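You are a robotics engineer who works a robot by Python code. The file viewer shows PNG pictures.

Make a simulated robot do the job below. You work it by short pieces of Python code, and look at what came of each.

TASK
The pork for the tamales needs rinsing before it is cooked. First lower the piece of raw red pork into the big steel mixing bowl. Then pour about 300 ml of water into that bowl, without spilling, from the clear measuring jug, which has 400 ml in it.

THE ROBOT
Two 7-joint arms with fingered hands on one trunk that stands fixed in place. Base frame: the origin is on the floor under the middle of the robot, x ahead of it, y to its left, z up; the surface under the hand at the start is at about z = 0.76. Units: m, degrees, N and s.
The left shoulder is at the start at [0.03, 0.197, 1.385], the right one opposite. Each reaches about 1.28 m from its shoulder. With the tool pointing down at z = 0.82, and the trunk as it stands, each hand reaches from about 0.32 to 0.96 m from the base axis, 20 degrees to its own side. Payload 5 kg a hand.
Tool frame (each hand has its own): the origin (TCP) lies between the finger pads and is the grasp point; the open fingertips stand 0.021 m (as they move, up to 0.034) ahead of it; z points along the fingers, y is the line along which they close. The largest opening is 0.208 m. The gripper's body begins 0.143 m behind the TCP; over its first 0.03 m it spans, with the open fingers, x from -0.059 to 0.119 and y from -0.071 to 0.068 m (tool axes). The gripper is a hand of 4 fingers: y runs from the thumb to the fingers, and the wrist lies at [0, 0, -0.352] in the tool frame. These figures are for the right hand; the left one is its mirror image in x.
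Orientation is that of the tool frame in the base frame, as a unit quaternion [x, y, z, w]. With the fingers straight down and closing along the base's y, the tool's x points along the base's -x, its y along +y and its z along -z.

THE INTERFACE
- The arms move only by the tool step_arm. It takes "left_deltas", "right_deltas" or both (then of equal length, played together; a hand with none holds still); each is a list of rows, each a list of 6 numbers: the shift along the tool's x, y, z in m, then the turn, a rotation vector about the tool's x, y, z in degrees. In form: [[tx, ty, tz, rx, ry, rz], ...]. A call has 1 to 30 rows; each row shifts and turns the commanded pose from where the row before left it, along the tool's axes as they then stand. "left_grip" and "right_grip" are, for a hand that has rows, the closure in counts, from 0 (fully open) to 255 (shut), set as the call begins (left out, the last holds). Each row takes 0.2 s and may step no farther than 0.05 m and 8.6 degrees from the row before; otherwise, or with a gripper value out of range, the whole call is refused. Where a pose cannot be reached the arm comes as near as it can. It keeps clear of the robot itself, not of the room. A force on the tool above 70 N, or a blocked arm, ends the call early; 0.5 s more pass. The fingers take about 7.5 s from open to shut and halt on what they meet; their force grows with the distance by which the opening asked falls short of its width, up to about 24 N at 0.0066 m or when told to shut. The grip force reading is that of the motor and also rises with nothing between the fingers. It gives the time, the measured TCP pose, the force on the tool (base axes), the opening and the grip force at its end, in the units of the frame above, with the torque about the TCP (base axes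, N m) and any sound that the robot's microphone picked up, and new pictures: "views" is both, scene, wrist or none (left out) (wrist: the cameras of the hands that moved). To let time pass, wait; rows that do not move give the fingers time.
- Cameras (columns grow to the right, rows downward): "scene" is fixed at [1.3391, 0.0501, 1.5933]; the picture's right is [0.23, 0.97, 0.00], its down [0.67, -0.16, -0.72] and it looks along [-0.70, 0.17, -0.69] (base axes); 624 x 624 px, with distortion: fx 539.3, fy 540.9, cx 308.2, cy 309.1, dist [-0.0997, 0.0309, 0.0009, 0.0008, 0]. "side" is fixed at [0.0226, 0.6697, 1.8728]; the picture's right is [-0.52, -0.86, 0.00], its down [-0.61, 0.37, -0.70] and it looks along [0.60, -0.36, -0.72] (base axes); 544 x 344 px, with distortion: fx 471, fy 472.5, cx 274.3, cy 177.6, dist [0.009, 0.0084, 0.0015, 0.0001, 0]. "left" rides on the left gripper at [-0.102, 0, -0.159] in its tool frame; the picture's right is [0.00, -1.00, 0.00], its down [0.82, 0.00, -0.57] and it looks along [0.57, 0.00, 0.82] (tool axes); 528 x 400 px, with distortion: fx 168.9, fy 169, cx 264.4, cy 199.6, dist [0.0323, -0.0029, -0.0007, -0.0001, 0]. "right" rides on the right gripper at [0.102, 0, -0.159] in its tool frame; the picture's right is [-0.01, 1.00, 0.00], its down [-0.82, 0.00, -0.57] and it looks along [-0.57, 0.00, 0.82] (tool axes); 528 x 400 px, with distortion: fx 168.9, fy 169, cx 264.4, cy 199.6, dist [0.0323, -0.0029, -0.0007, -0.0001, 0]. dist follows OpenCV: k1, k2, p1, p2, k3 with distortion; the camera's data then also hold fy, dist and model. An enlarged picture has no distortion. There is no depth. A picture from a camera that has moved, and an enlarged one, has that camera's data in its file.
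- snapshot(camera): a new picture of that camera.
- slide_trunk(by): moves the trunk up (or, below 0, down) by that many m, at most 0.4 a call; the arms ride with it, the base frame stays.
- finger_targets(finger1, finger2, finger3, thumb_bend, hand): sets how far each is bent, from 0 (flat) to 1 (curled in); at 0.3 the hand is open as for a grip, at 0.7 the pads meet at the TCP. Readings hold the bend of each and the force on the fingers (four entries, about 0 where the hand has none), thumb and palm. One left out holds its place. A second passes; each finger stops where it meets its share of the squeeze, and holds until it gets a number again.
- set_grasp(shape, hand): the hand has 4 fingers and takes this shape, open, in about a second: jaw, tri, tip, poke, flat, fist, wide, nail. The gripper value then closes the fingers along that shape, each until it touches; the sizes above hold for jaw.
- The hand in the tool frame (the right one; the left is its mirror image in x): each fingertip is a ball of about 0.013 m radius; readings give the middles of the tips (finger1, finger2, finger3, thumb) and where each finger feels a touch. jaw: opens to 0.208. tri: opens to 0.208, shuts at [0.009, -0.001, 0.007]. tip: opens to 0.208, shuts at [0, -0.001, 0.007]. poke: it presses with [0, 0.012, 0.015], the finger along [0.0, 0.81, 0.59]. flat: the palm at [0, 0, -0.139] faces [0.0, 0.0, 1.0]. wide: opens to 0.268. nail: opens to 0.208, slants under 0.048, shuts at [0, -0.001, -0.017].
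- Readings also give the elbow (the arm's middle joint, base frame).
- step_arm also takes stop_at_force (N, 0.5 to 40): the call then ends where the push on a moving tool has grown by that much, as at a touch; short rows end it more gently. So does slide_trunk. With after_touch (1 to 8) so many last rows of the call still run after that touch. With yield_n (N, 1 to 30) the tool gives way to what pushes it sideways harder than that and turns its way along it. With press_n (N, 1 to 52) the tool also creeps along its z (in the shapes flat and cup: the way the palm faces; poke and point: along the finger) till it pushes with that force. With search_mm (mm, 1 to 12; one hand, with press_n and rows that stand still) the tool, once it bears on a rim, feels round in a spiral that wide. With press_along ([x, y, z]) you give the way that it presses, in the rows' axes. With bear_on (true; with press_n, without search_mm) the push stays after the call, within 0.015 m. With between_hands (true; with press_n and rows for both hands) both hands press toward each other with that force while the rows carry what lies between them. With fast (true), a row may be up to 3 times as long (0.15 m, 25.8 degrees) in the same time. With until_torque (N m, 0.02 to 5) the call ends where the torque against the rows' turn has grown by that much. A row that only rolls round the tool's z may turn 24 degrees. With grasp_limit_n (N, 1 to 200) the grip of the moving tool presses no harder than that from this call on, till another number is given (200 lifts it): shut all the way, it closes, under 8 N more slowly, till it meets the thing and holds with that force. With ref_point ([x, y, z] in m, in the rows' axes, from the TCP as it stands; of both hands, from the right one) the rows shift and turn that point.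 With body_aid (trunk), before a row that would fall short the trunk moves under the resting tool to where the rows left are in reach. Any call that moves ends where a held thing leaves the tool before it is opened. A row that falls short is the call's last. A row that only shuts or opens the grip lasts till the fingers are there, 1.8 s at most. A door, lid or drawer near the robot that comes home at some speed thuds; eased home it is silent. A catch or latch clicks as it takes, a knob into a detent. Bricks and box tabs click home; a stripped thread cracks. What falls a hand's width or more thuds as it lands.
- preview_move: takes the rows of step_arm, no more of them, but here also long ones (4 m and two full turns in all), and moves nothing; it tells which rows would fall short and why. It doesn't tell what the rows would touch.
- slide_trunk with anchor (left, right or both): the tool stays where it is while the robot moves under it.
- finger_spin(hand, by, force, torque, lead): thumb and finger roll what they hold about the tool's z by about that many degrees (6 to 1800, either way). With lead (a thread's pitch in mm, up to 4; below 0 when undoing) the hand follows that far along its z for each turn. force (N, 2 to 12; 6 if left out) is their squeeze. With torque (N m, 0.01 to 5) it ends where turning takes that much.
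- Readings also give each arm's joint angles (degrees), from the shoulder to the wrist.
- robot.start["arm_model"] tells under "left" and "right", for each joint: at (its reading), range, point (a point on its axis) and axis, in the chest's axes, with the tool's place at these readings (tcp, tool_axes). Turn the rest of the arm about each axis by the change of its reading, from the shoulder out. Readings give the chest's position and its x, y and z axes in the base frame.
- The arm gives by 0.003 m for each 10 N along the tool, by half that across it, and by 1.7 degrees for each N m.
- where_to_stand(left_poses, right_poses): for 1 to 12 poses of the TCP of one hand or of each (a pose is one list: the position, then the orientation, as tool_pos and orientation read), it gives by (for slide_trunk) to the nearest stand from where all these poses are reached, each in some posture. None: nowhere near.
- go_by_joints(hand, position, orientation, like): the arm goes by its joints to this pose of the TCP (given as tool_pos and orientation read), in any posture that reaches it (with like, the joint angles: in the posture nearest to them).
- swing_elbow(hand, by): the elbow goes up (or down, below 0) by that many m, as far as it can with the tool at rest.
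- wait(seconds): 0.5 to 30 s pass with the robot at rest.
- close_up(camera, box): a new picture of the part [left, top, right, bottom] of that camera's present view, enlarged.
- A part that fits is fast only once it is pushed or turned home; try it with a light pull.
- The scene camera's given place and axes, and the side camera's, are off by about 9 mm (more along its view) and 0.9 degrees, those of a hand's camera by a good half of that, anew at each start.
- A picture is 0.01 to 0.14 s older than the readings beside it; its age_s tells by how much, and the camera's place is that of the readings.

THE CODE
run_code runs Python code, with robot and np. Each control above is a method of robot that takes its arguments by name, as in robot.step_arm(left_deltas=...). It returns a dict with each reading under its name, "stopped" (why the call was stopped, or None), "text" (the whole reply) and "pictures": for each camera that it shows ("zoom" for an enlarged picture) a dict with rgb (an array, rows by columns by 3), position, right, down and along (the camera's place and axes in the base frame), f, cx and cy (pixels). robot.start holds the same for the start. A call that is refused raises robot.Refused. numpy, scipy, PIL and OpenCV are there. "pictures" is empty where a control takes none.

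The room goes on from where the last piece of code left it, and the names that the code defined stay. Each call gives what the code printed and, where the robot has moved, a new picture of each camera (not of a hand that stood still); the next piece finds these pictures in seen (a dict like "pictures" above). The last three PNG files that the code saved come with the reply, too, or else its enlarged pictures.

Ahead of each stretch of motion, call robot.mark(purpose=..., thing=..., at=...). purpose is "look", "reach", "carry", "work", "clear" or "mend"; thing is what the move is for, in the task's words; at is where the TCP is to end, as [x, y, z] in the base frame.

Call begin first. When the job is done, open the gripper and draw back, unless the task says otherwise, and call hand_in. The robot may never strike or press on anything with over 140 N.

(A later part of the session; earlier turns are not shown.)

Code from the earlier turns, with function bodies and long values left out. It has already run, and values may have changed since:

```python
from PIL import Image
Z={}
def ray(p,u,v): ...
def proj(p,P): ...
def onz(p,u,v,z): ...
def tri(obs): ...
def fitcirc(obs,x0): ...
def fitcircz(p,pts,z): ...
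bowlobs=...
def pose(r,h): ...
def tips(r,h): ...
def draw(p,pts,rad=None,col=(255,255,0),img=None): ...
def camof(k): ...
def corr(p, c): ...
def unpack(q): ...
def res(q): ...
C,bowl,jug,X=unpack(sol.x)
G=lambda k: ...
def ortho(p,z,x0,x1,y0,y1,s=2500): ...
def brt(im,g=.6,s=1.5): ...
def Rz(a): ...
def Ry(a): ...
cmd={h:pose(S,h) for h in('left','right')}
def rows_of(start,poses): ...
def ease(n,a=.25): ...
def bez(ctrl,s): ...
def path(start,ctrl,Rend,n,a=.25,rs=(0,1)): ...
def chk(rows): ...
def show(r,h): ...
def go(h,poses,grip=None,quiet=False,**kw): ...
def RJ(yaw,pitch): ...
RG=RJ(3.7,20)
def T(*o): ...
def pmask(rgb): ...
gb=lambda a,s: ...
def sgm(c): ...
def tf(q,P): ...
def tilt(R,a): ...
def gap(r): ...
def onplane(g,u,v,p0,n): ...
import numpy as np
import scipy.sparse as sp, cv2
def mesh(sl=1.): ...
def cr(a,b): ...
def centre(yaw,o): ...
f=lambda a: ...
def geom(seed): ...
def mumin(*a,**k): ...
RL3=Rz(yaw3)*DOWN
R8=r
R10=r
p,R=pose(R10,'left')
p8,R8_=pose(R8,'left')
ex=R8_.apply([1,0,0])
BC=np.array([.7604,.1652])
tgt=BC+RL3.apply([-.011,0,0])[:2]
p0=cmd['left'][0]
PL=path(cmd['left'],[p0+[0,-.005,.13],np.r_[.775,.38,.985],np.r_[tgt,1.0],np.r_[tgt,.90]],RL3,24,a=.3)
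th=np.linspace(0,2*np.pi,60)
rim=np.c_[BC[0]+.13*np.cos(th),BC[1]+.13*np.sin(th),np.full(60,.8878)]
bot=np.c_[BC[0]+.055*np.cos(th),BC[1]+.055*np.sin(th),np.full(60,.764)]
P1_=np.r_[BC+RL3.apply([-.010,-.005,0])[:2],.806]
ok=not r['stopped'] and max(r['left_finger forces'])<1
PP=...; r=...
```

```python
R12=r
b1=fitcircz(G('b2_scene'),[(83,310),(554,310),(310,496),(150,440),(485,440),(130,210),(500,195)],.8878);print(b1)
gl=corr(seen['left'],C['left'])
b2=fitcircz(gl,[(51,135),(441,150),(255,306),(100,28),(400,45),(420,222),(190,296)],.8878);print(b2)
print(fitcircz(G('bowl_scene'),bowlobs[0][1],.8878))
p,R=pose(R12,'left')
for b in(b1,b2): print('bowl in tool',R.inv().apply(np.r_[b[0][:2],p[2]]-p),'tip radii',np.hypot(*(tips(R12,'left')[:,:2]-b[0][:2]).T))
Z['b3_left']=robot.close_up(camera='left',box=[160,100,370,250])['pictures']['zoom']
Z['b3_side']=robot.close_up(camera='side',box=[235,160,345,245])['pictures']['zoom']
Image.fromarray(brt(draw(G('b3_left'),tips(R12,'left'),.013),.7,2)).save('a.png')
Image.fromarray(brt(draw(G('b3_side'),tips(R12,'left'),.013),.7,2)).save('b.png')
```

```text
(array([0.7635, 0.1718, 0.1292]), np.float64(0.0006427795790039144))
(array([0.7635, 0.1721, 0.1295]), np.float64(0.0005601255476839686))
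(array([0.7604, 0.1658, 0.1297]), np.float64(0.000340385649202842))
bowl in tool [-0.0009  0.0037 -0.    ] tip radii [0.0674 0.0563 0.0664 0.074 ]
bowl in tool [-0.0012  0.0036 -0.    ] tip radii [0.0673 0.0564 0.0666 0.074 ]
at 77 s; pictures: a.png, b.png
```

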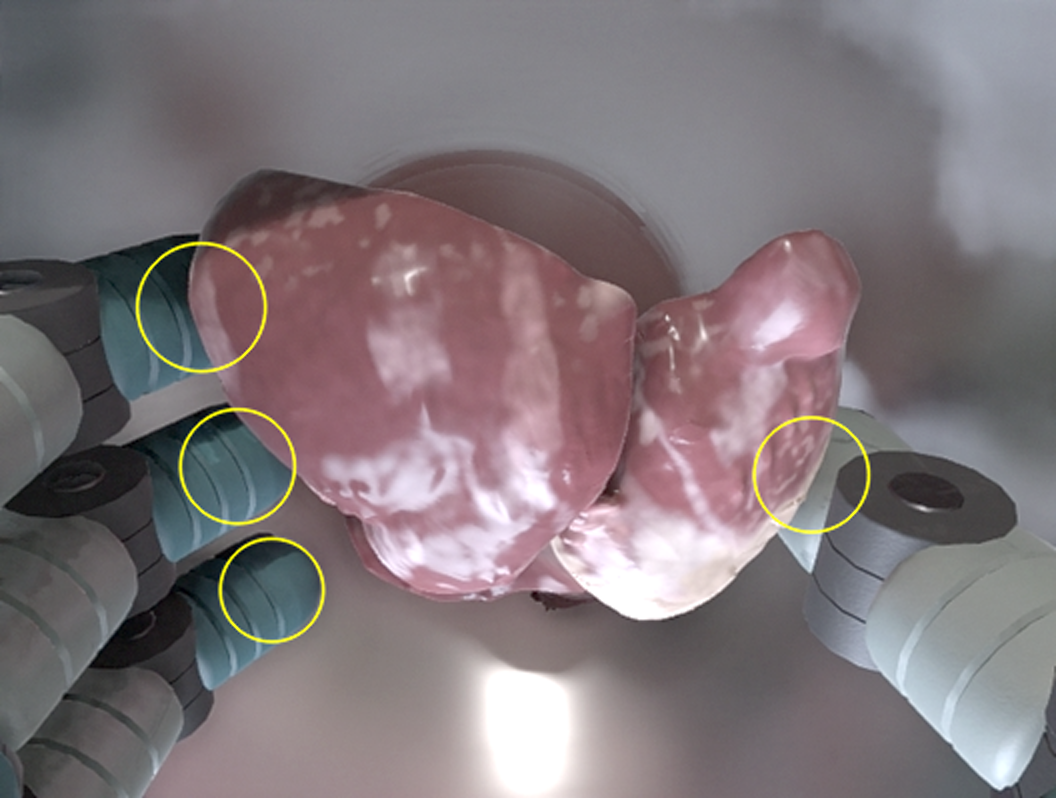

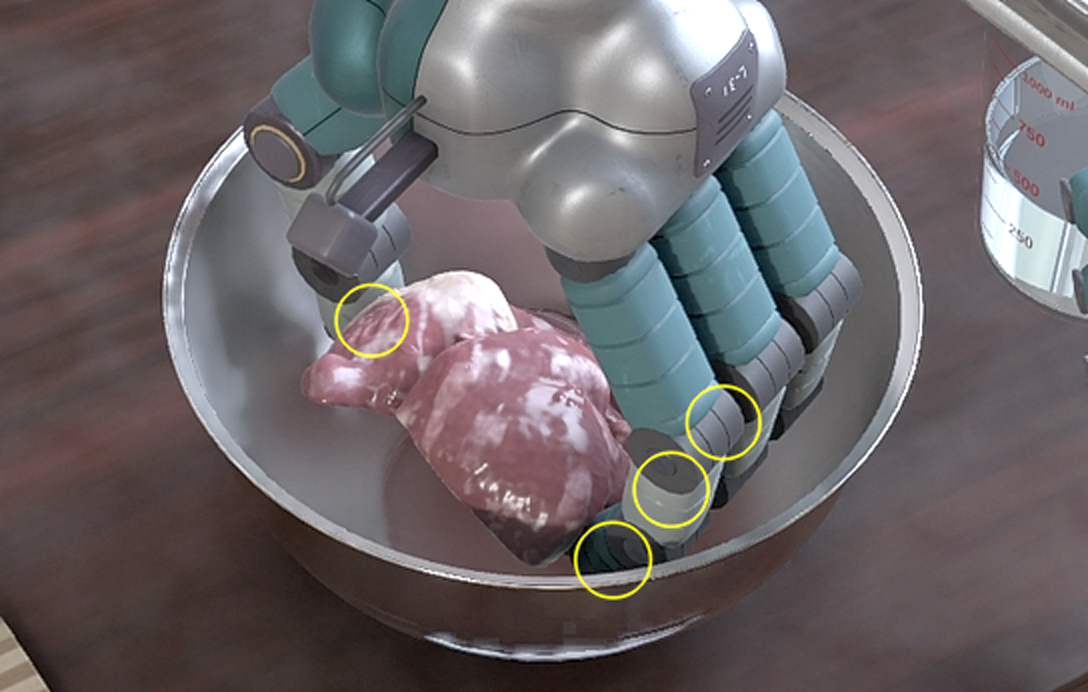

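```python
r=go('left',[cmd['left']]*6,grip=84)
Z['b4_left']=robot.close_up(camera='left',box=[140,80,390,260])['pictures']['zoom']
Z['b4_side']=robot.close_up(camera='side',box=[235,160,345,245])['pictures']['zoom']
```

```text
t 79.5 stopped None
  left_tool_pos [0.769, 0.1723, 0.8284]
  left_orientation [0.833, -0.554, 0.002, -0.005]
  left_contact_force [-1.7, -1.9, 4.9]
  left_mean force [-1.75, -0.85, 1.84]
  left_wrist_torque [0.11, -0.09, 0.05]
  left_width 0.1388
  left_grasp_force 0.1
  left_shape jaw
  left_bend [0.43, 0.43, 0.43, 0.43]
  left_finger forces [3.7, 0.0, 2.6, 0.0, 9.0, 0.0]
  left_fingertips [[-0.0375, 0.0817, 0.0094], [-0.0005, 0.083, 0.0089], [0.0362, 0.0814, 0.0077], [-0.0002, -0.0846, 0.006]]
  left_touch [[-0.0406, 0.1082, -0.0207], None, [0.0427, 0.1091, -0.0209], [-0.0063, -0.0931, 0.0214]]
  left_joint angles [14.2, 68.0, 17.1, 80.7, -57.0, 44.4, -119.2]
  left_elbow [0.4775, 0.3404, 1.4829]
  left joints allow a turn about the tool's z of [60.0, -290.0]
  trunk travel left (down, up) [-0.237, 0.253]
  chest position [0.0059, 0.0017, 1.3822]
  err [0.0037 0.0007 0.0014] [ 0.3492 -0.5085  0.1867]
at 79 s; pictures: scene, left, side, 109_zoom.png, 110_zoom.png
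```

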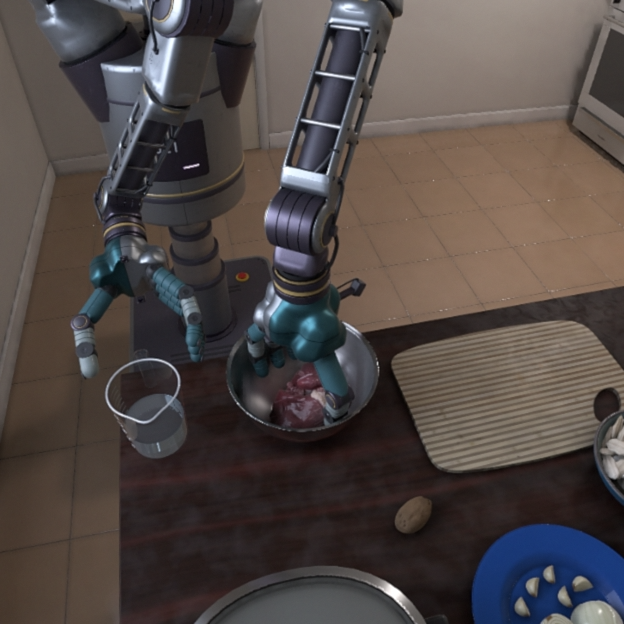

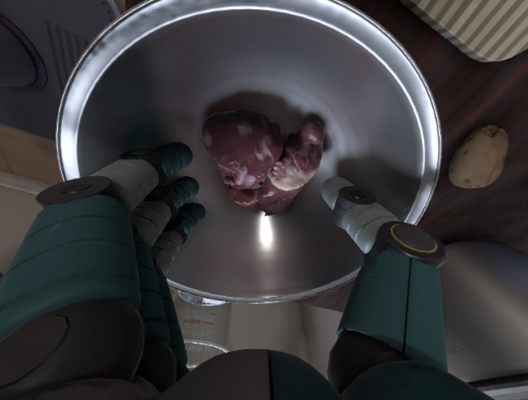

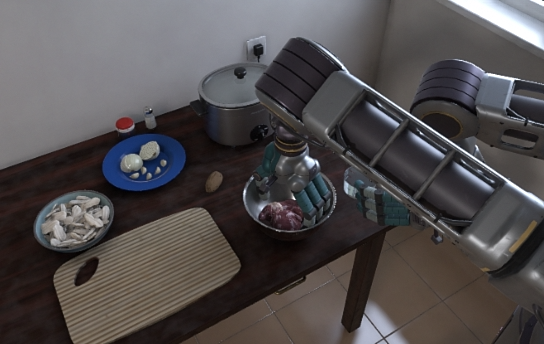

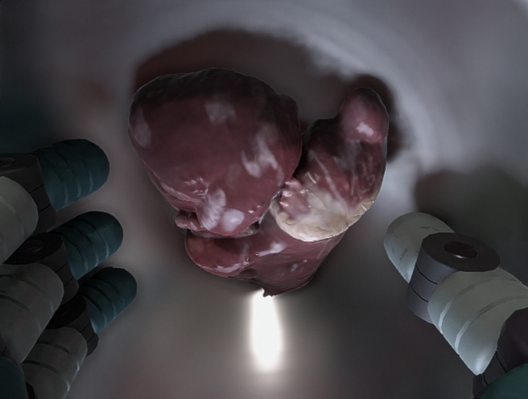

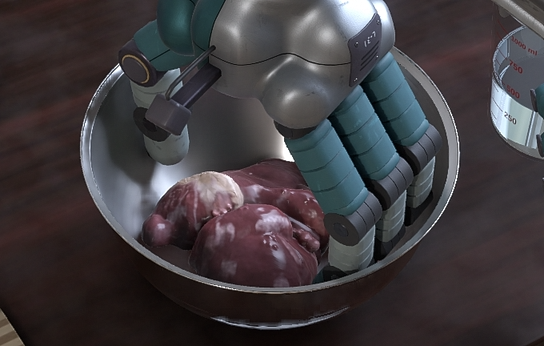

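```python
robot.mark(purpose='clear',thing='raw red pork',at=[.74,.50,1.13])
p0=cmd['left'][0]
PL=[(p0+[0,0,.0005],RL3),(p0+[0,0,.0015],RL3)]
PL+=path(PL[-1],[p0+[0,0,.11],p0+[0,0,.22],p0+[0,.04,.29],[.74,.50,1.13]],Rz(22)*RL3,20,a=.3,rs=(.3,1))
print([(round(P[2],3),round(float(np.hypot(*(P-p0)[:2])),4)) for P,_ in PL][:12],chk(rows_of(cmd['left'],PL)))
r=go('left',PL,grip=100)
Z['b5_scene']=robot.close_up(camera='scene',box=[205,285,390,470])['pictures']['zoom']
Z['b5_side']=robot.close_up(camera='side',box=[225,150,360,250])['pictures']['zoom']
R13=r
```

```text
[(np.float64(0.827), 0.0), (np.float64(0.828), 0.0), (np.float64(0.833), 0.0), (np.float64(0.846), 0.0), (np.float64(0.867), 0.0001), (np.float64(0.894), 0.0006), (np.float64(0.925), 0.0023), (np.float64(0.958), 0.0062), (np.float64(0.991), 0.0139), (np.float64(1.023), 0.0271), (np.float64(1.05), 0.047), (np.float64(1.072), 0.0727)] (22, np.float64(0.03397830147368685), np.float64(2.006766762267288))
t 85.0 stopped None
  left_tool_pos [0.739, 0.4999, 1.1314]
  left_orientation [0.922, -0.387, 0.002, -0.002]
  left_contact_force [1.1, 1.1, 0.4]
  left_wrist_torque [-0.09, 0.04, 0.0]
  left_width 0.1252
  left_grasp_force 0.1
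  left_shape jaw
  left_bend [0.46, 0.46, 0.46, 0.46]
  left_finger forces [0.1, 0.0, 0.1, 0.0, 0.0, 0.0]
  left_fingertips [[-0.0368, 0.0752, 0.0085], [-0.0002, 0.0761, 0.0082], [0.0376, 0.0758, 0.0084], [-0.0002, -0.078, 0.007]]
  left_joint angles [34.0, 39.6, 24.0, 77.8, -38.8, 64.2, -134.2]
  left_elbow [0.3196, 0.4784, 1.6483]
  left joints allow a turn about the tool's z of [40.0, -360.0]
  trunk travel left (down, up) [-0.237, 0.253]
  chest position [0.0062, 0.0023, 1.3819]
  err [-0.001  -0.0001  0.0014] [ 0.1229 -0.2999 -0.0997]
at 85 s; pictures: scene, left, side, 113_zoom.png, 114_zoom.png
```

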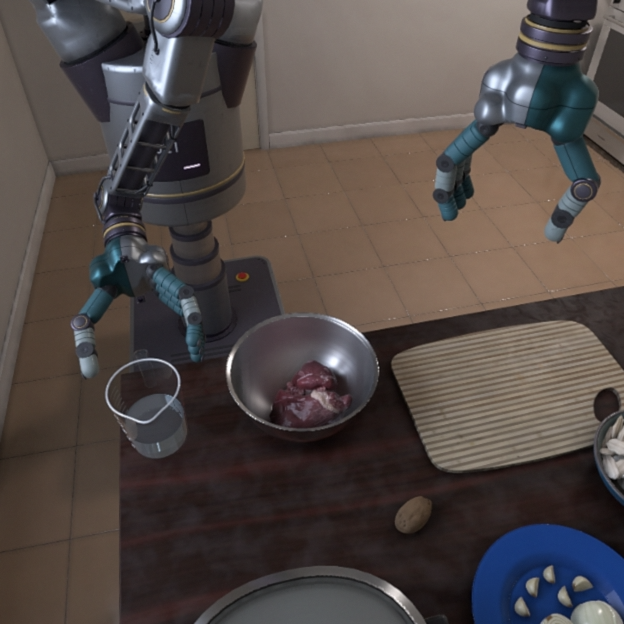

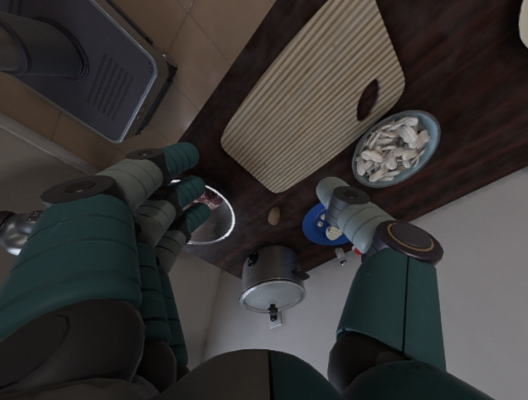

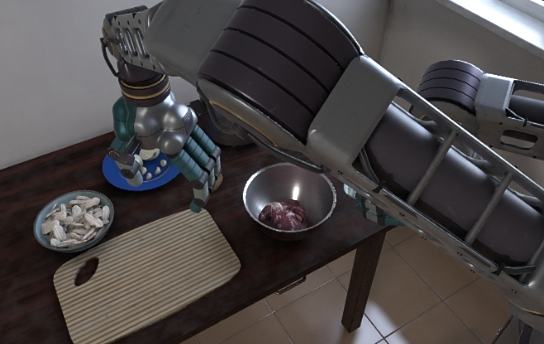

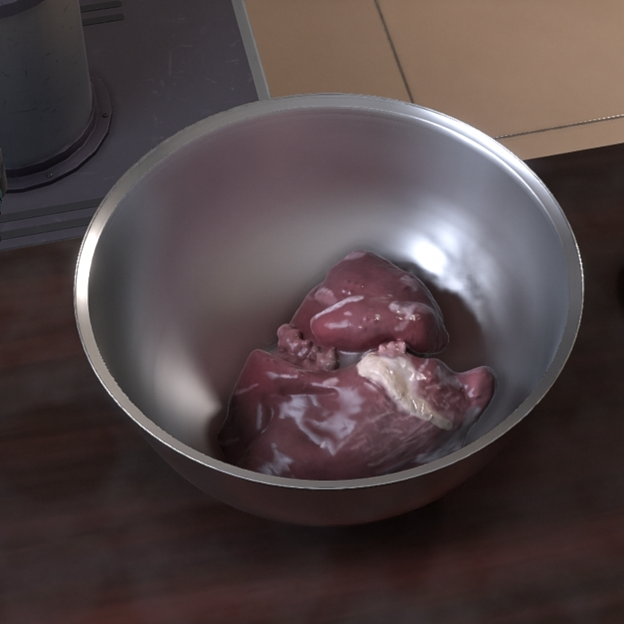

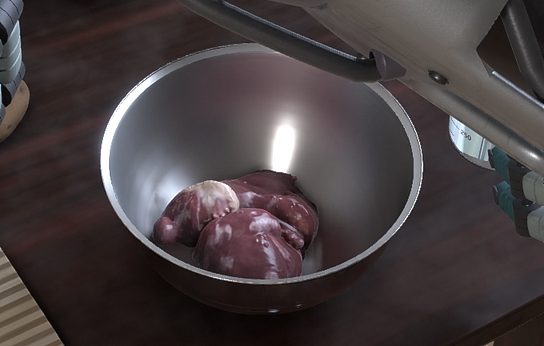

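```python
b=fitcircz(G('b5_scene'),[(73,295),(584,290),(330,93),(330,490),(140,428),(520,420),(130,169),(520,159)],.8878);print(b)
BC=b[0][:2]
def vol_left(tilt_deg,rl,H=.141,r0=.0483,k=.058):
    h=np.linspace(0,H,600);rr=r0+k*h;t=np.radians(tilt_deg)
    x0=rl-(H-h)/np.tan(t);c=np.clip(x0/rr,-1,1)
    return np.trapezoid(rr**2*(np.arccos(c)-c*np.sqrt(1-c*c)),h)*1e6
for t in range(44,82,2): print(t,[round(vol_left(t,rl)) for rl in(.0565,.07)])
cmd['right']=pose(R13,'right')
JAX=np.array([.7645,-.093,.842]);GR=JAX-RG.apply([0,-.001,.003])
robot.mark(purpose='reach',thing='clear measuring jug',at=[float(x) for x in GR])
PP=path(cmd['right'],[GR],RG,9,a=.4)
r=go('right',PP+[PP[-1]]*2)
R14=r
Z['j1_right']=robot.close_up(camera='right',box=[130,50,400,255])['pictures']['zoom']
Z['j1_scene']=robot.close_up(camera='scene',box=[70,300,250,480])['pictures']['zoom']
def circ(c,r_,z,n=40):
    th=np.linspace(0,2*np.pi,n);return np.c_[c[0]+r_*np.cos(th),c[1]+r_*np.sin(th),np.full(n,z)]
for k,nm in(('j1_right','a'),('j1_scene','b')):
    im=draw(G(k),np.vstack([circ(JAX,.0582,.907),circ(JAX,.0515,.817),circ(JAX,.05,.761)]),col=(0,255,0));im=draw(G(k),tips(r,'right'),.013,col=(255,128,0),img=im)
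    Image.fromarray(cv2.resize(im,None,fx=1.8,fy=1.8,interpolation=cv2.INTER_CUBIC)).save(nm+'.png')
```

```text
(array([0.7651, 0.1714, 0.13  ]), np.float64(0.00028720194461079253))
44 [714, 599]
46 [681, 559]
48 [646, 516]
50 [608, 470]
52 [568, 422]
54 [524, 374]
56 [479, 329]
58 [434, 285]
60 [390, 243]
62 [347, 204]
64 [306, 168]
66 [266, 135]
68 [229, 105]
70 [193, 78]
72 [160, 54]
74 [128, 34]
76 [99, 18]
78 [73, 7]
80 [50, 1]
t 87.2 stopped None
  right_tool_pos [0.7611, -0.0927, 0.8462]
  right_orientation [-0.026, 0.82, 0.019, 0.572]
  right_contact_force [0.1, -0.4, 0.0]
  right_mean force [0.42, -0.24, -0.39]
  right_wrist_torque [-0.03, 0.0, 0.0]
  right_width 0.1574
  right_grasp_force 0.0
  right_shape jaw
  right_bend [0.39, 0.39, 0.39, 0.4]
  right_finger forces [0.0, 0.1, 0.1, 0.0, 0.0, 0.0]
  right_fingertips [[0.0373, 0.0921, 0.0078], [0.0001, 0.0915, 0.0084], [-0.0366, 0.093, 0.008], [0.0006, -0.0939, 0.0058]]
  right_joint angles [-32.7, 96.6, -35.3, 113.1, 18.4, -79.9, -64.9]
  right_elbow [0.4395, 0.0547, 1.3794]
  right joints allow a turn about the tool's z of [360.0, -130.0]
  trunk travel left (down, up) [-0.237, 0.253]
  chest position [0.0065, 0.0022, 1.3819]
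  err [-0.0005 -0.0005  0.0032] [ 0.068   0.2059 -0.0111]
at 87 s; pictures: scene, right, side, a.png, b.png
```

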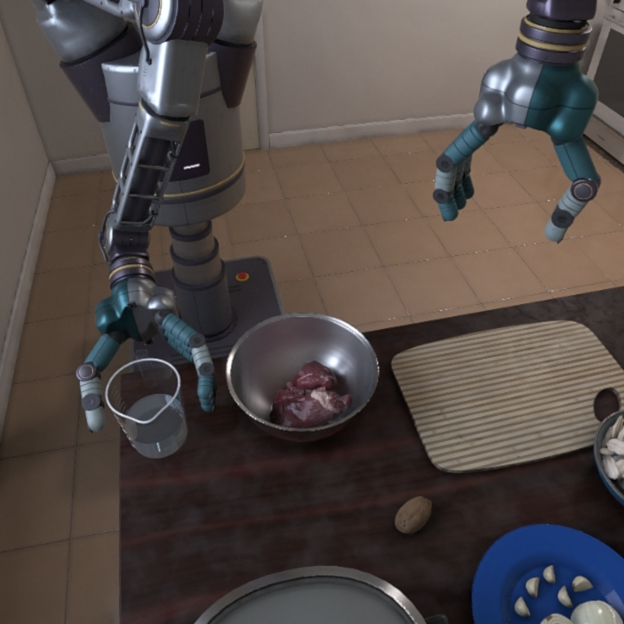

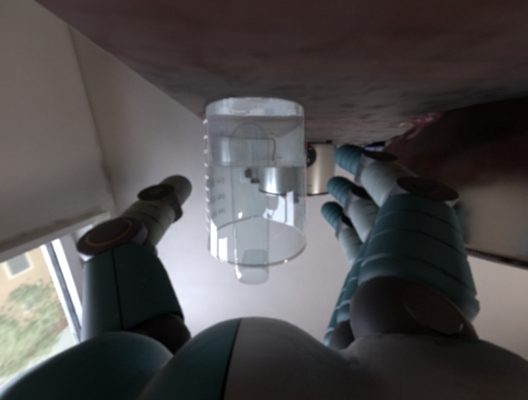

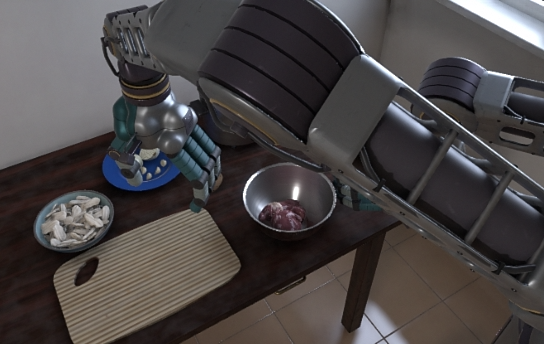

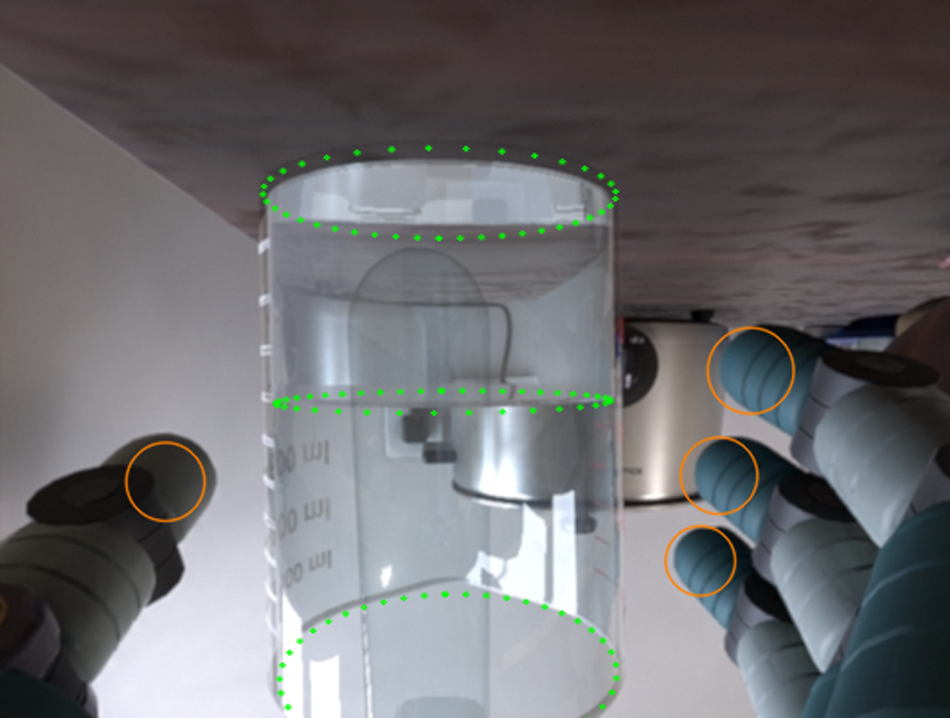

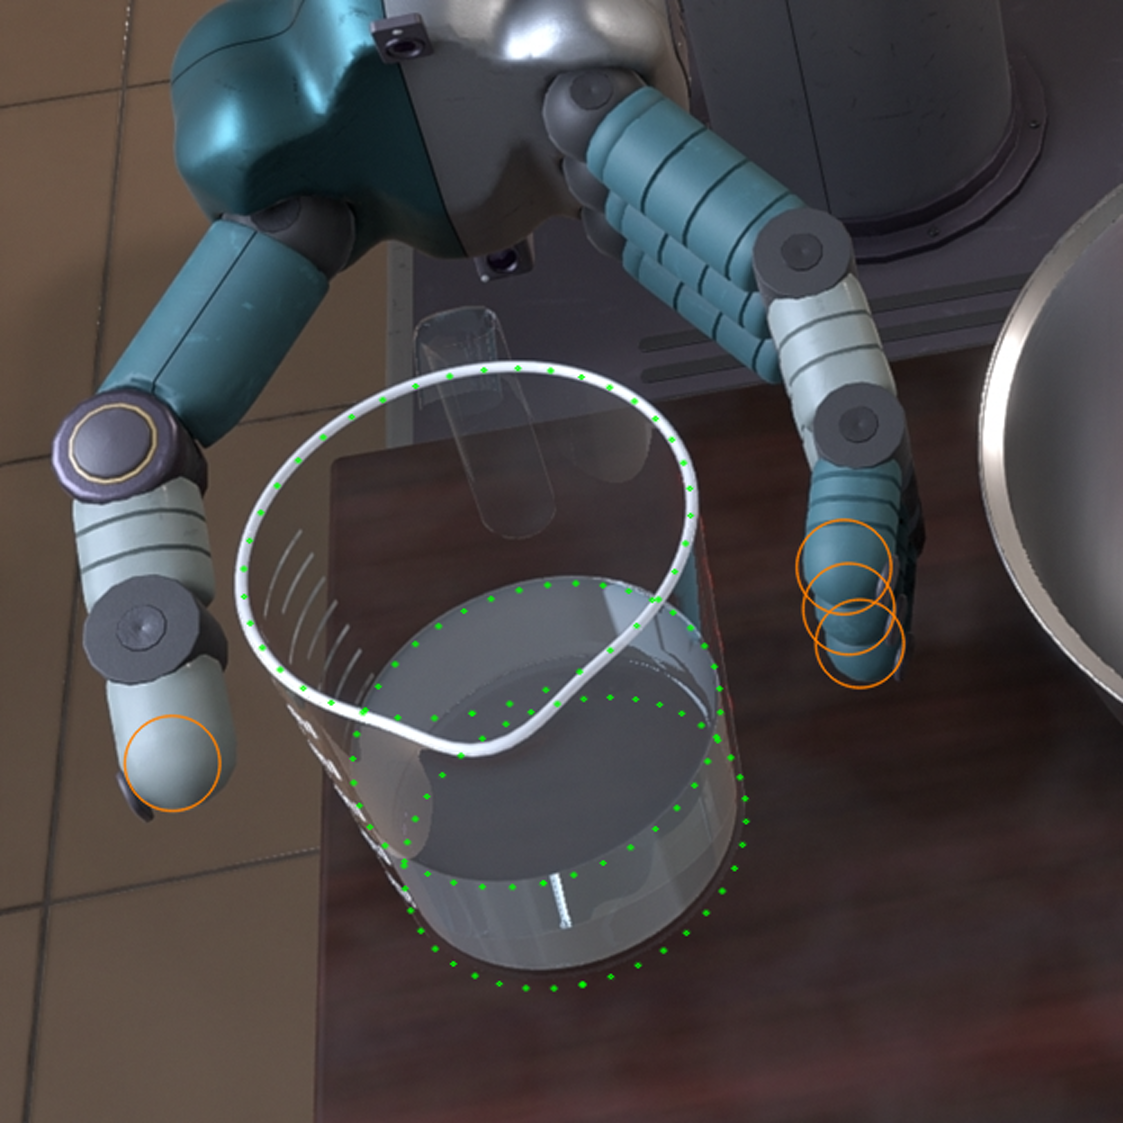

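```python
cmd['right']=pose(R14,'right');p,R=cmd['right']
r=go('right',path(cmd['right'],[p+R.apply([0.002,-.003,0])],R,8),grip=255)
R15=r
Z['j2_right']=robot.close_up(camera='right',box=[120,75,410,295])['pictures']['zoom']
Z['j2_scene']=robot.close_up(camera='scene',box=[70,300,250,480])['pictures']['zoom']
```

```text
t 91.6 stopped None
  right_tool_pos [0.7601, -0.0928, 0.8432]
  right_orientation [-0.025, 0.819, 0.02, 0.573]
  right_contact_force [1.2, 4.0, 4.6]
  right_wrist_torque [0.04, -0.02, -0.01]
  right_width 0.1036
  right_grasp_force 23.9
  right_shape jaw
  right_bend [0.52, 0.51, 0.51, 0.49]
  right_finger forces [8.7, 8.3, 8.8, 0.1, 21.7, 0.0]
  right_fingertips [[0.0378, 0.0582, 0.0072], [-0.0003, 0.0614, 0.0078], [-0.0369, 0.0611, 0.0078], [-0.0002, -0.0716, 0.0053]]
  right_touch [[0.0351, 0.0483, 0.01], [0.0, 0.0513, 0.0068], [-0.0376, 0.0507, 0.0057], [-0.0002, -0.0602, 0.0034]]
  right_joint angles [-32.5, 96.7, -35.4, 113.0, 18.1, -80.1, -64.7]
  right_elbow [0.443, 0.054, 1.3768]
  right joints allow a turn about the tool's z of [360.0, -130.0]
  trunk travel left (down, up) [-0.237, 0.253]
  chest position [0.0062, 0.0027, 1.382]
  err [-0.0005  0.0029 -0.0011] [ 0.1646 -0.1543 -0.0276]
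at 92 s; pictures: scene, right, side, 121_zoom.png, 122_zoom.png
```

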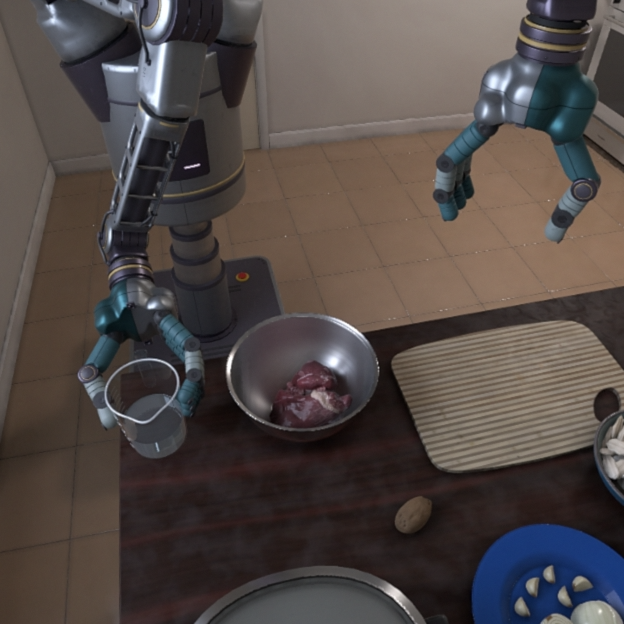

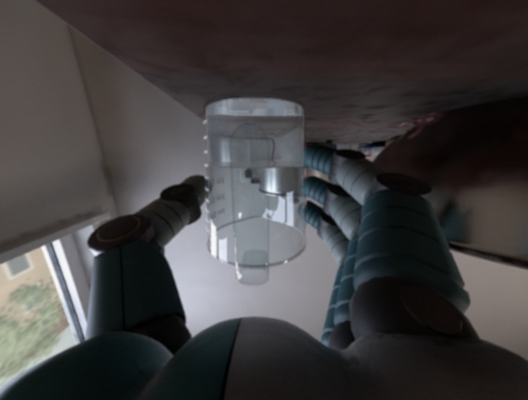

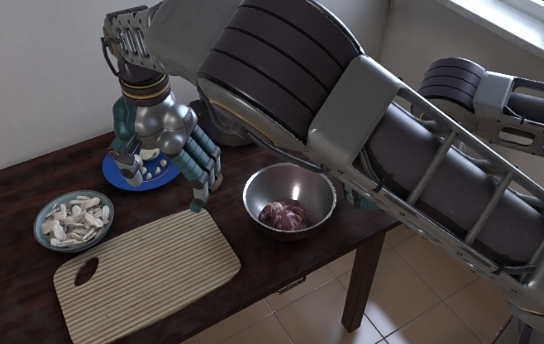

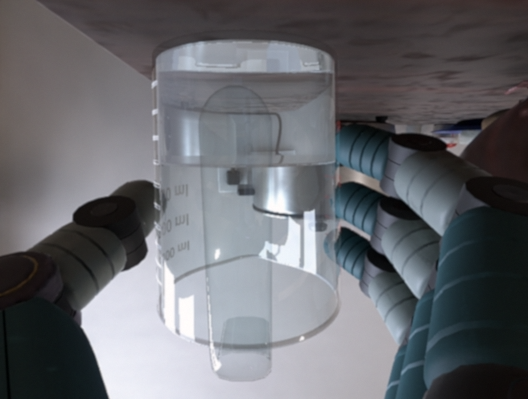

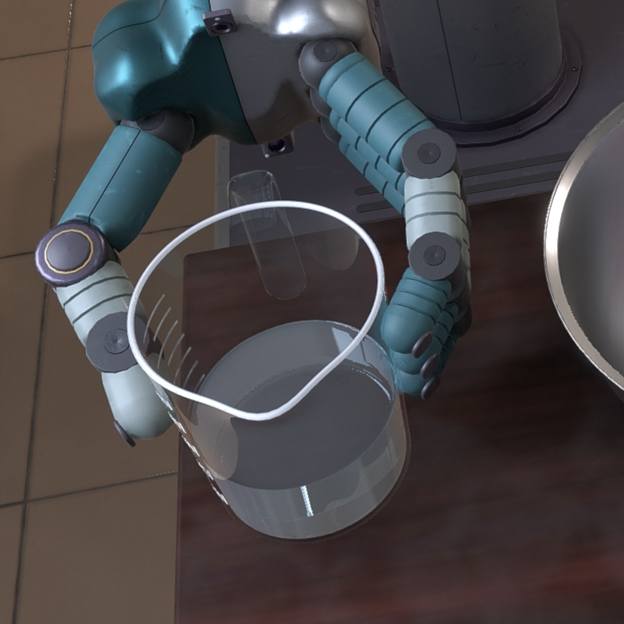

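```python
pg,Rg=pose(R15,'right')
J0=np.array([.7645,-.0955,.761]);RJ0=Rz(3.5)
tj=Rg.inv().apply(J0-pg);Rtj=Rg.inv()*RJ0      # jug frame in tool frame
LIP=np.array([.0715,0,.146]);MID=np.array([0,0,.08])
def tool_from(ptj,Pw,yaw,til):
    Rj=Rz(yaw)*Ry(til);o=np.array(Pw)-Rj.apply(ptj);R=Rj*Rtj.inv();return o-R.apply(tj),R
def jug_of(ps): return ps[0]+ps[1].apply(tj),ps[1]*Rtj
JP=np.vstack([circ([0,0],.0505+.0625*h,h,36) for h in np.linspace(0,.147,16)]+[[[.0735-.018*s,0,.146-.04*s] for s in np.linspace(0,1,6)]])
HP=np.array([[x,y,z] for x in(-.053,0,.053) for y,z in((.075,.015),(.097,-.025),(.108,-.08),(.08,-.14))]+[[0,-.09,.015],[0,-.115,-.08],[.125,0,-.143],[.125,0,-.18]])
prof=np.array([(.058,.761),(.069,.772),(.085,.787),(.098,.802),(.107,.818),(.113,.838),(.119,.858),(.121,.87),(.123,.882),(.122,.888),(.131,.888),(.131,.883)])
BP=np.vstack([circ(BC,r_,z,160) for r_,z in prof])
from scipy.spatial import cKDTree
from scipy.interpolate import PchipInterpolator
BT=cKDTree(BP)
def clear(ps):
    o,Rj=jug_of(ps);A=o+Rj.apply(JP);Hd=ps[0]+ps[1].apply(HP)
    return BT.query(A)[0].min(),BT.query(Hd)[0].min(),A[:,2].min()-.761,Hd[:,2].min()-.761
YAW=45;u=np.array([np.cos(np.radians(YAW)),np.sin(np.radians(YAW))])
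dl=PchipInterpolator([30,42,52,60,68,80],[.095,.07,.055,.048,.045,.045]);zl=PchipInterpolator([30,42,52,60,68,80],[.965,.960,.950,.940,.929,.92])
def pour_pose(t): return tool_from(LIP,np.r_[BC-u*dl(t),zl(t)],YAW,t)
for t in(30,42,52,60,68,76): print(t,np.array(clear(pour_pose(t))),pour_pose(t)[0])
o,Rj=jug_of(pour_pose(42));Mend=o+Rj.apply(MID);M0=J0+MID;print(Mend)
def carry(s,tend=42):
    P=bez([M0,M0+[0,0,.065],[.675,-.06,.915],Mend-np.r_[u*.035,0.012],Mend],s)
    sm=lambda x:(lambda y:y*y*(3-2*y))(np.clip(x,0,1))
    return tool_from(MID,P,3.5+(YAW-3.5)*sm((s-.05)/.85),tend*np.clip((s-.35)/.65,0,1)**1.7)
PC=[carry(s) for s in ease(28,.3)]
for ps in PC[::2]: print(ps[0],np.array(clear(ps)))
rows=rows_of(cmd['right'],PC);print(chk(rows),robot.preview_move(right_deltas=rows+rows_of(PC[-1],[pour_pose(55),pour_pose(76)]))['text'])
```

```text
30 [0.0249 0.0834 0.0881 0.1414] [0.6269 0.0374 0.9476]
42 [0.0211 0.0791 0.1046 0.1645] [0.6435 0.054  0.9633]
52 [0.0201 0.0772 0.1157 0.1791] [0.6556 0.0661 0.9704]
60 [0.0216 0.0765 0.1242 0.1891] [0.6632 0.0737 0.9737]
68 [0.0239 0.0753 0.1328 0.1978] [0.6693 0.0798 0.9753]
76 [0.03   0.0734 0.1462 0.199 ] [0.6745 0.085  0.9802]
[0.6468 0.0531 0.9588]
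[ 0.7601 -0.0928  0.8443] [0.0777 0.0407 0.0011 0.0149]
[ 0.7594 -0.0925  0.8525] [0.078  0.0442 0.0093 0.023 ]
[ 0.7553 -0.0907  0.866 ] [0.0767 0.0416 0.0228 0.0366]
[ 0.7453 -0.0857  0.881 ] [0.0731 0.0411 0.0378 0.0516]
[ 0.7298 -0.077   0.8947] [0.0661 0.0447 0.0515 0.0653]
[ 0.7115 -0.0648  0.9063] [0.0572 0.0427 0.063  0.077 ]
[ 0.6923 -0.0496  0.9165] [0.0478 0.0467 0.0716 0.0929]
[ 0.6741 -0.032   0.9259] [0.0397 0.0547 0.0778 0.1109]
[ 0.6582 -0.0129  0.9347] [0.0327 0.0643 0.0829 0.1207]
[0.646  0.0067 0.9431] [0.0279 0.0733 0.0876 0.131 ]
[0.6389 0.0254 0.9508] [0.025  0.0794 0.0924 0.1417]
[0.6376 0.0403 0.9571] [0.0228 0.0812 0.0974 0.1519]
[0.6403 0.0496 0.9612] [0.0217 0.0804 0.1017 0.1597]
[0.6431 0.0536 0.963 ] [0.0211 0.0793 0.1042 0.164 ]
(28, np.float64(0.013514661703375836), np.float64(4.062180725638662)) every row is in reach
right fingertips at the last pose, as now bent (base frame): [[0.607, 0.101, 0.975], [0.631, 0.129, 0.971], [0.657, 0.155, 0.967], [0.725, 0.035, 0.973]]
at 92 s; pictures: scene, side
```

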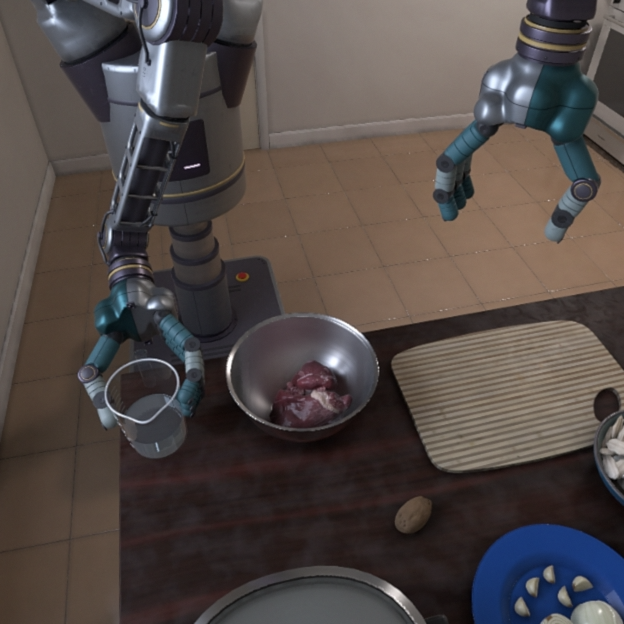

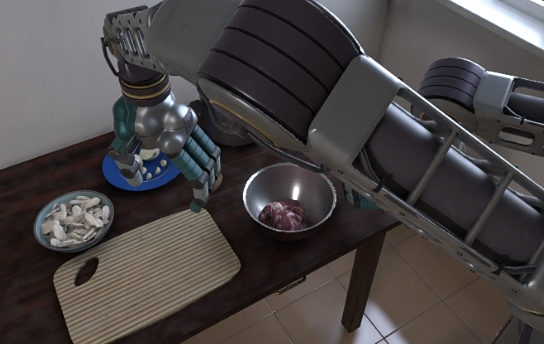

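```python
robot.mark(purpose='carry',thing='clear measuring jug',at=[float(x) for x in PC[-1][0]])
r=go('right',PC)
r=robot.wait(seconds=1.5);show(r,'right');R16=r
def jug_state(r):
    o,Rj=jug_of(pose(r,'right'));z=Rj.apply([0,0,1]);print('tilt',np.degrees(np.arccos(z[2])).round(2),'dir',np.degrees(np.arctan2(z[1],z[0])).round(1),'lip',o+Rj.apply(LIP));return o,Rj
def level(Rj,V,H=.141,r0=.0483,k=.058):
    n=Rj.inv().apply([0,0,1]);s=np.hypot(n[0],n[1])+1e-9;h=np.linspace(0,H,600);rr=r0+k*h
    def vol(d):
        c=np.clip((n[2]*h-d)/s/rr,-1,1);return np.trapezoid(rr**2*(np.arccos(c)-c*np.sqrt(1-c*c)),h)*1e6
    from scipy.optimize import brentq
    d=brentq(lambda d:vol(d)-V,-.1,.2);th=np.linspace(0,2*np.pi,90);a=n[0]*np.cos(th)+n[1]*np.sin(th)
    hh=(d-a*r0)/(n[2]+a*k);m=(hh>=0)&(hh<=H)
    return np.c_[(r0+k*hh)*np.cos(th),(r0+k*hh)*np.sin(th),hh+.004][m]
def jug_pics(r,tag,V):
    o,Rj=jug_state(r)
    Z[tag+'_right']=robot.close_up(camera='right',box=[120,75,410,295])['pictures']['zoom']
    Z[tag+'_scene']=robot.close_up(camera='scene',box=[175,245,385,455])['pictures']['zoom']
    for k,nm in((tag+'_right','a'),(tag+'_scene','b')):
        im=draw(G(k),o+Rj.apply(np.vstack([circ([0,0],.0582,.146,20),circ([0,0],.05,0,20),LIP])),col=(0,255,0))
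        im=draw(G(k),o+Rj.apply(level(Rj,V))[::2],col=(255,0,0),img=im)
        Image.fromarray(cv2.resize(im,None,fx=1.8,fy=1.8,interpolation=cv2.INTER_CUBIC)).save(nm+'.png')
jug_pics(r,'j3',400)
```

```text
t 97.4 stopped None
  right_tool_pos [0.6441, 0.0565, 0.9621]
  right_orientation [-0.371, 0.896, 0.093, 0.226]
  right_contact_force [0.4, 0.2, -5.5]
  right_wrist_torque [0.1, -0.1, 0.01]
  right_width 0.1036
  right_grasp_force 24.2
  right_shape jaw
  right_bend [0.53, 0.51, 0.51, 0.48]
  right_finger forces [7.5, 8.1, 8.3, 0.0, 24.1, 0.0]
  right_fingertips [[0.0378, 0.0582, 0.0072], [0.0008, 0.0612, 0.0088], [-0.0369, 0.0611, 0.0078], [-0.0002, -0.0716, 0.0053]]
  right_touch [[0.0346, 0.0481, 0.01], [0.0, 0.0503, 0.0058], [-0.0362, 0.0504, 0.0061], [0.0002, -0.0603, 0.0031]]
  right_joint angles [-62.6, 81.8, -64.4, 122.4, -62.0, -56.4, -28.6]
  right_elbow [0.2847, 0.1642, 1.5691]
  right joints allow a turn about the tool's z of [360.0, -130.0]
  trunk travel left (down, up) [-0.237, 0.253]
  chest position [0.0066, 0.0034, 1.384]
  err [ 0.0006  0.0025 -0.0012] [-0.0122 -0.4724  0.0071]
t 99.0 stopped None
  right_tool_pos [0.6436, 0.0564, 0.9624]
  right_orientation [-0.37, 0.897, 0.093, 0.222]
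  right_contact_force [0.1, -0.7, -5.4]
  right_mean force [-0.14, 0.23, -5.57]
  right_wrist_torque [0.06, -0.09, -0.05]
  right_width 0.1036
  right_grasp_force 23.5
  right_shape jaw
  right_bend [0.53, 0.51, 0.51, 0.48]
  right_finger forces [7.5, 8.0, 8.3, 0.0, 24.2, 0.0]
  right_fingertips [[0.0378, 0.0582, 0.0072], [0.0008, 0.0612, 0.0088], [-0.0369, 0.0611, 0.0078], [-0.0002, -0.0716, 0.0053]]
  right_touch [[0.0357, 0.0479, 0.01], [0.0001, 0.0518, 0.0062], [-0.0368, 0.0512, 0.0064], [0.0, -0.0602, 0.0033]]
  right_joint angles [-62.5, 81.6, -64.5, 122.1, -63.0, -56.1, -27.9]
  right_elbow [0.2847, 0.1665, 1.5737]
  trunk travel left (down, up) [-0.237, 0.253]
  chest position [0.0066, 0.0033, 1.384]
tilt 42.1 dir 45.1 lip [0.7158 0.1242 0.959 ]
at 99 s; pictures: scene, right, side, a.png, b.png
```

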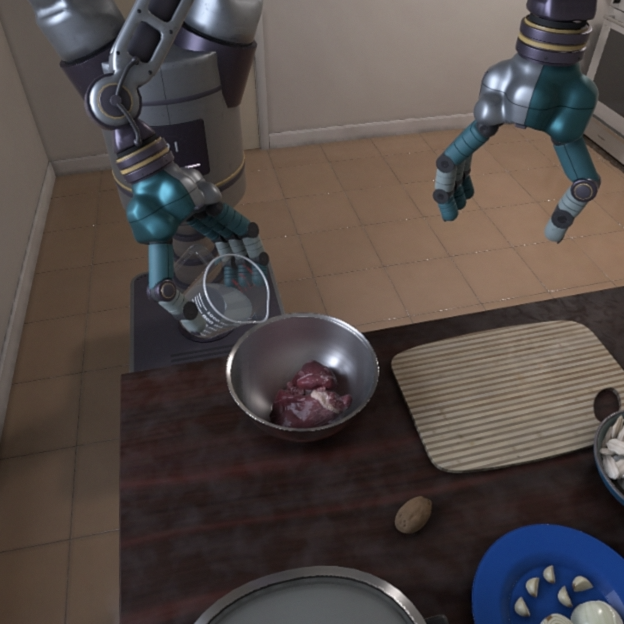

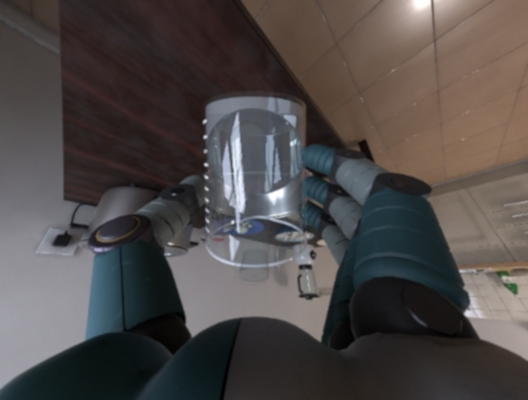

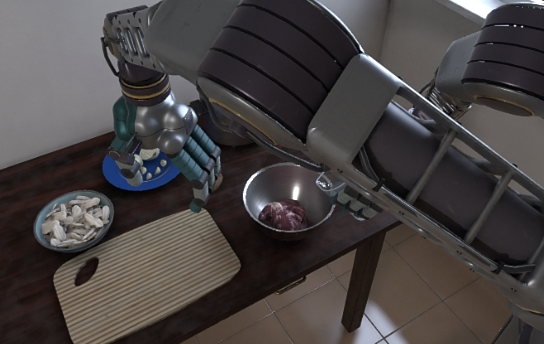

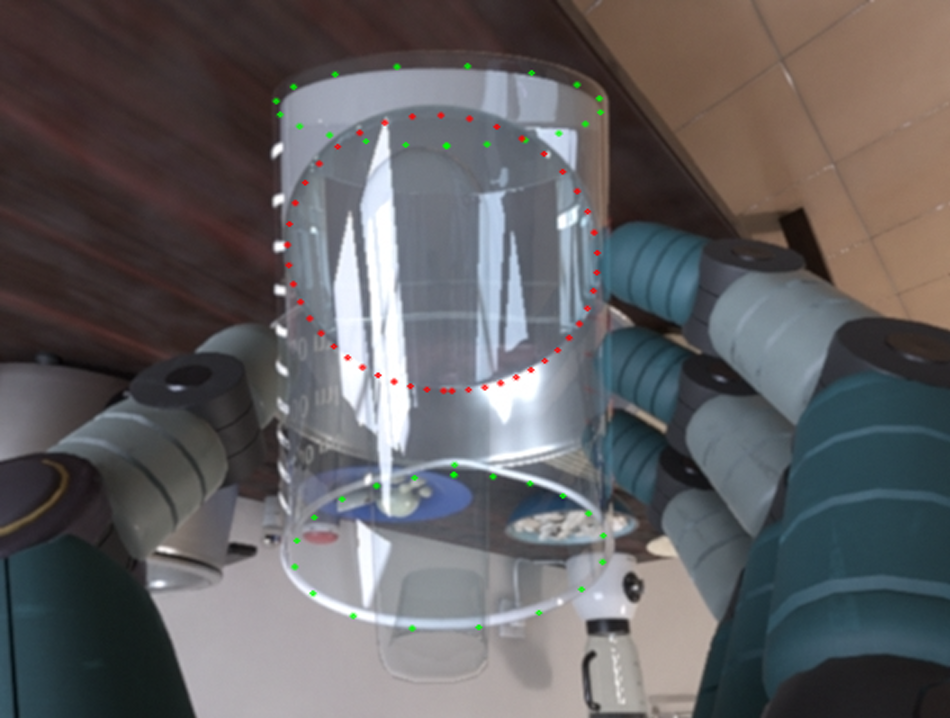

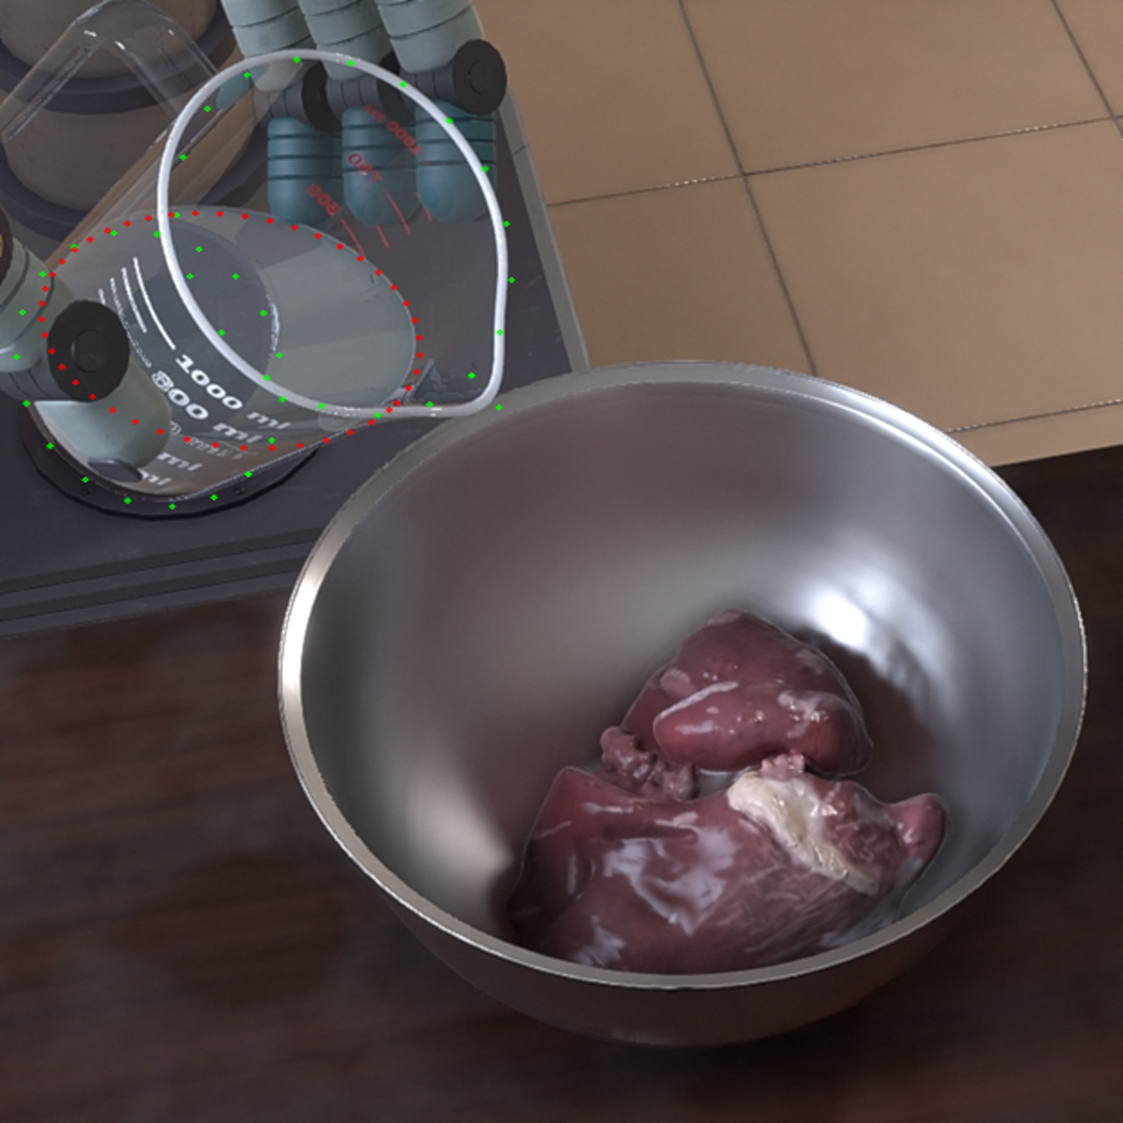

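```python
dts=np.r_[.8,1.6,2,1.8,1.3,.9,np.full(22,.63),.45,.25];ts=42+np.cumsum(dts)*23/dts.sum()
PP=[pour_pose(t) for t in ts]
pv=robot.preview_move(right_deltas=rows_of(cmd['right'],PP))['text'];print(pv)
if pv.startswith('every row'):
    robot.mark(purpose='work',thing='water from the measuring jug into the steel mixing bowl',at=[float(x) for x in pour_pose(69)[0]])
    r=go('right',PP)
    R17=r
    jug_pics(r,'j4',200)
```

```text
every row is in reach
right fingertips at the last pose, as now bent (base frame): [[0.601, 0.095, 0.962], [0.625, 0.123, 0.964], [0.651, 0.149, 0.968], [0.719, 0.028, 0.967]]
t 105.3 stopped None
  right_tool_pos [0.6679, 0.0786, 0.9729]
  right_orientation [-0.381, 0.923, 0.017, 0.043]
  right_contact_force [-0.2, 0.1, -5.4]
  right_wrist_torque [0.08, -0.08, -0.01]
  right_width 0.1036
  right_grasp_force 23.7
  right_shape jaw
  right_bend [0.53, 0.51, 0.51, 0.48]
  right_finger forces [7.5, 8.0, 8.3, 0.0, 24.1, 0.0]
  right_fingertips [[0.0378, 0.0582, 0.0072], [0.0008, 0.0612, 0.0088], [-0.0369, 0.0611, 0.0078], [-0.0002, -0.0716, 0.0053]]
  right_touch [[0.0356, 0.0477, 0.0104], [0.0001, 0.0503, 0.0059], [-0.0368, 0.0513, 0.0059], [-0.0006, -0.0598, 0.0038]]
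  right_joint angles [-64.5, 87.1, -70.5, 99.5, -102.5, -58.5, 15.4]
  right_elbow [0.2723, 0.1873, 1.5388]
  right joints allow a turn about the tool's z of [150.0, -220.0]
  trunk travel left (down, up) [-0.237, 0.253]
  chest position [0.0068, 0.0037, 1.384]
  err [ 0.0006  0.0008 -0.0015] [ 0.0086 -0.4699  0.0011]
tilt 64.66 dir 45.2 lip [0.7339 0.14   0.9318]
at 106 s; pictures: scene, right, side, a.png, b.png
```

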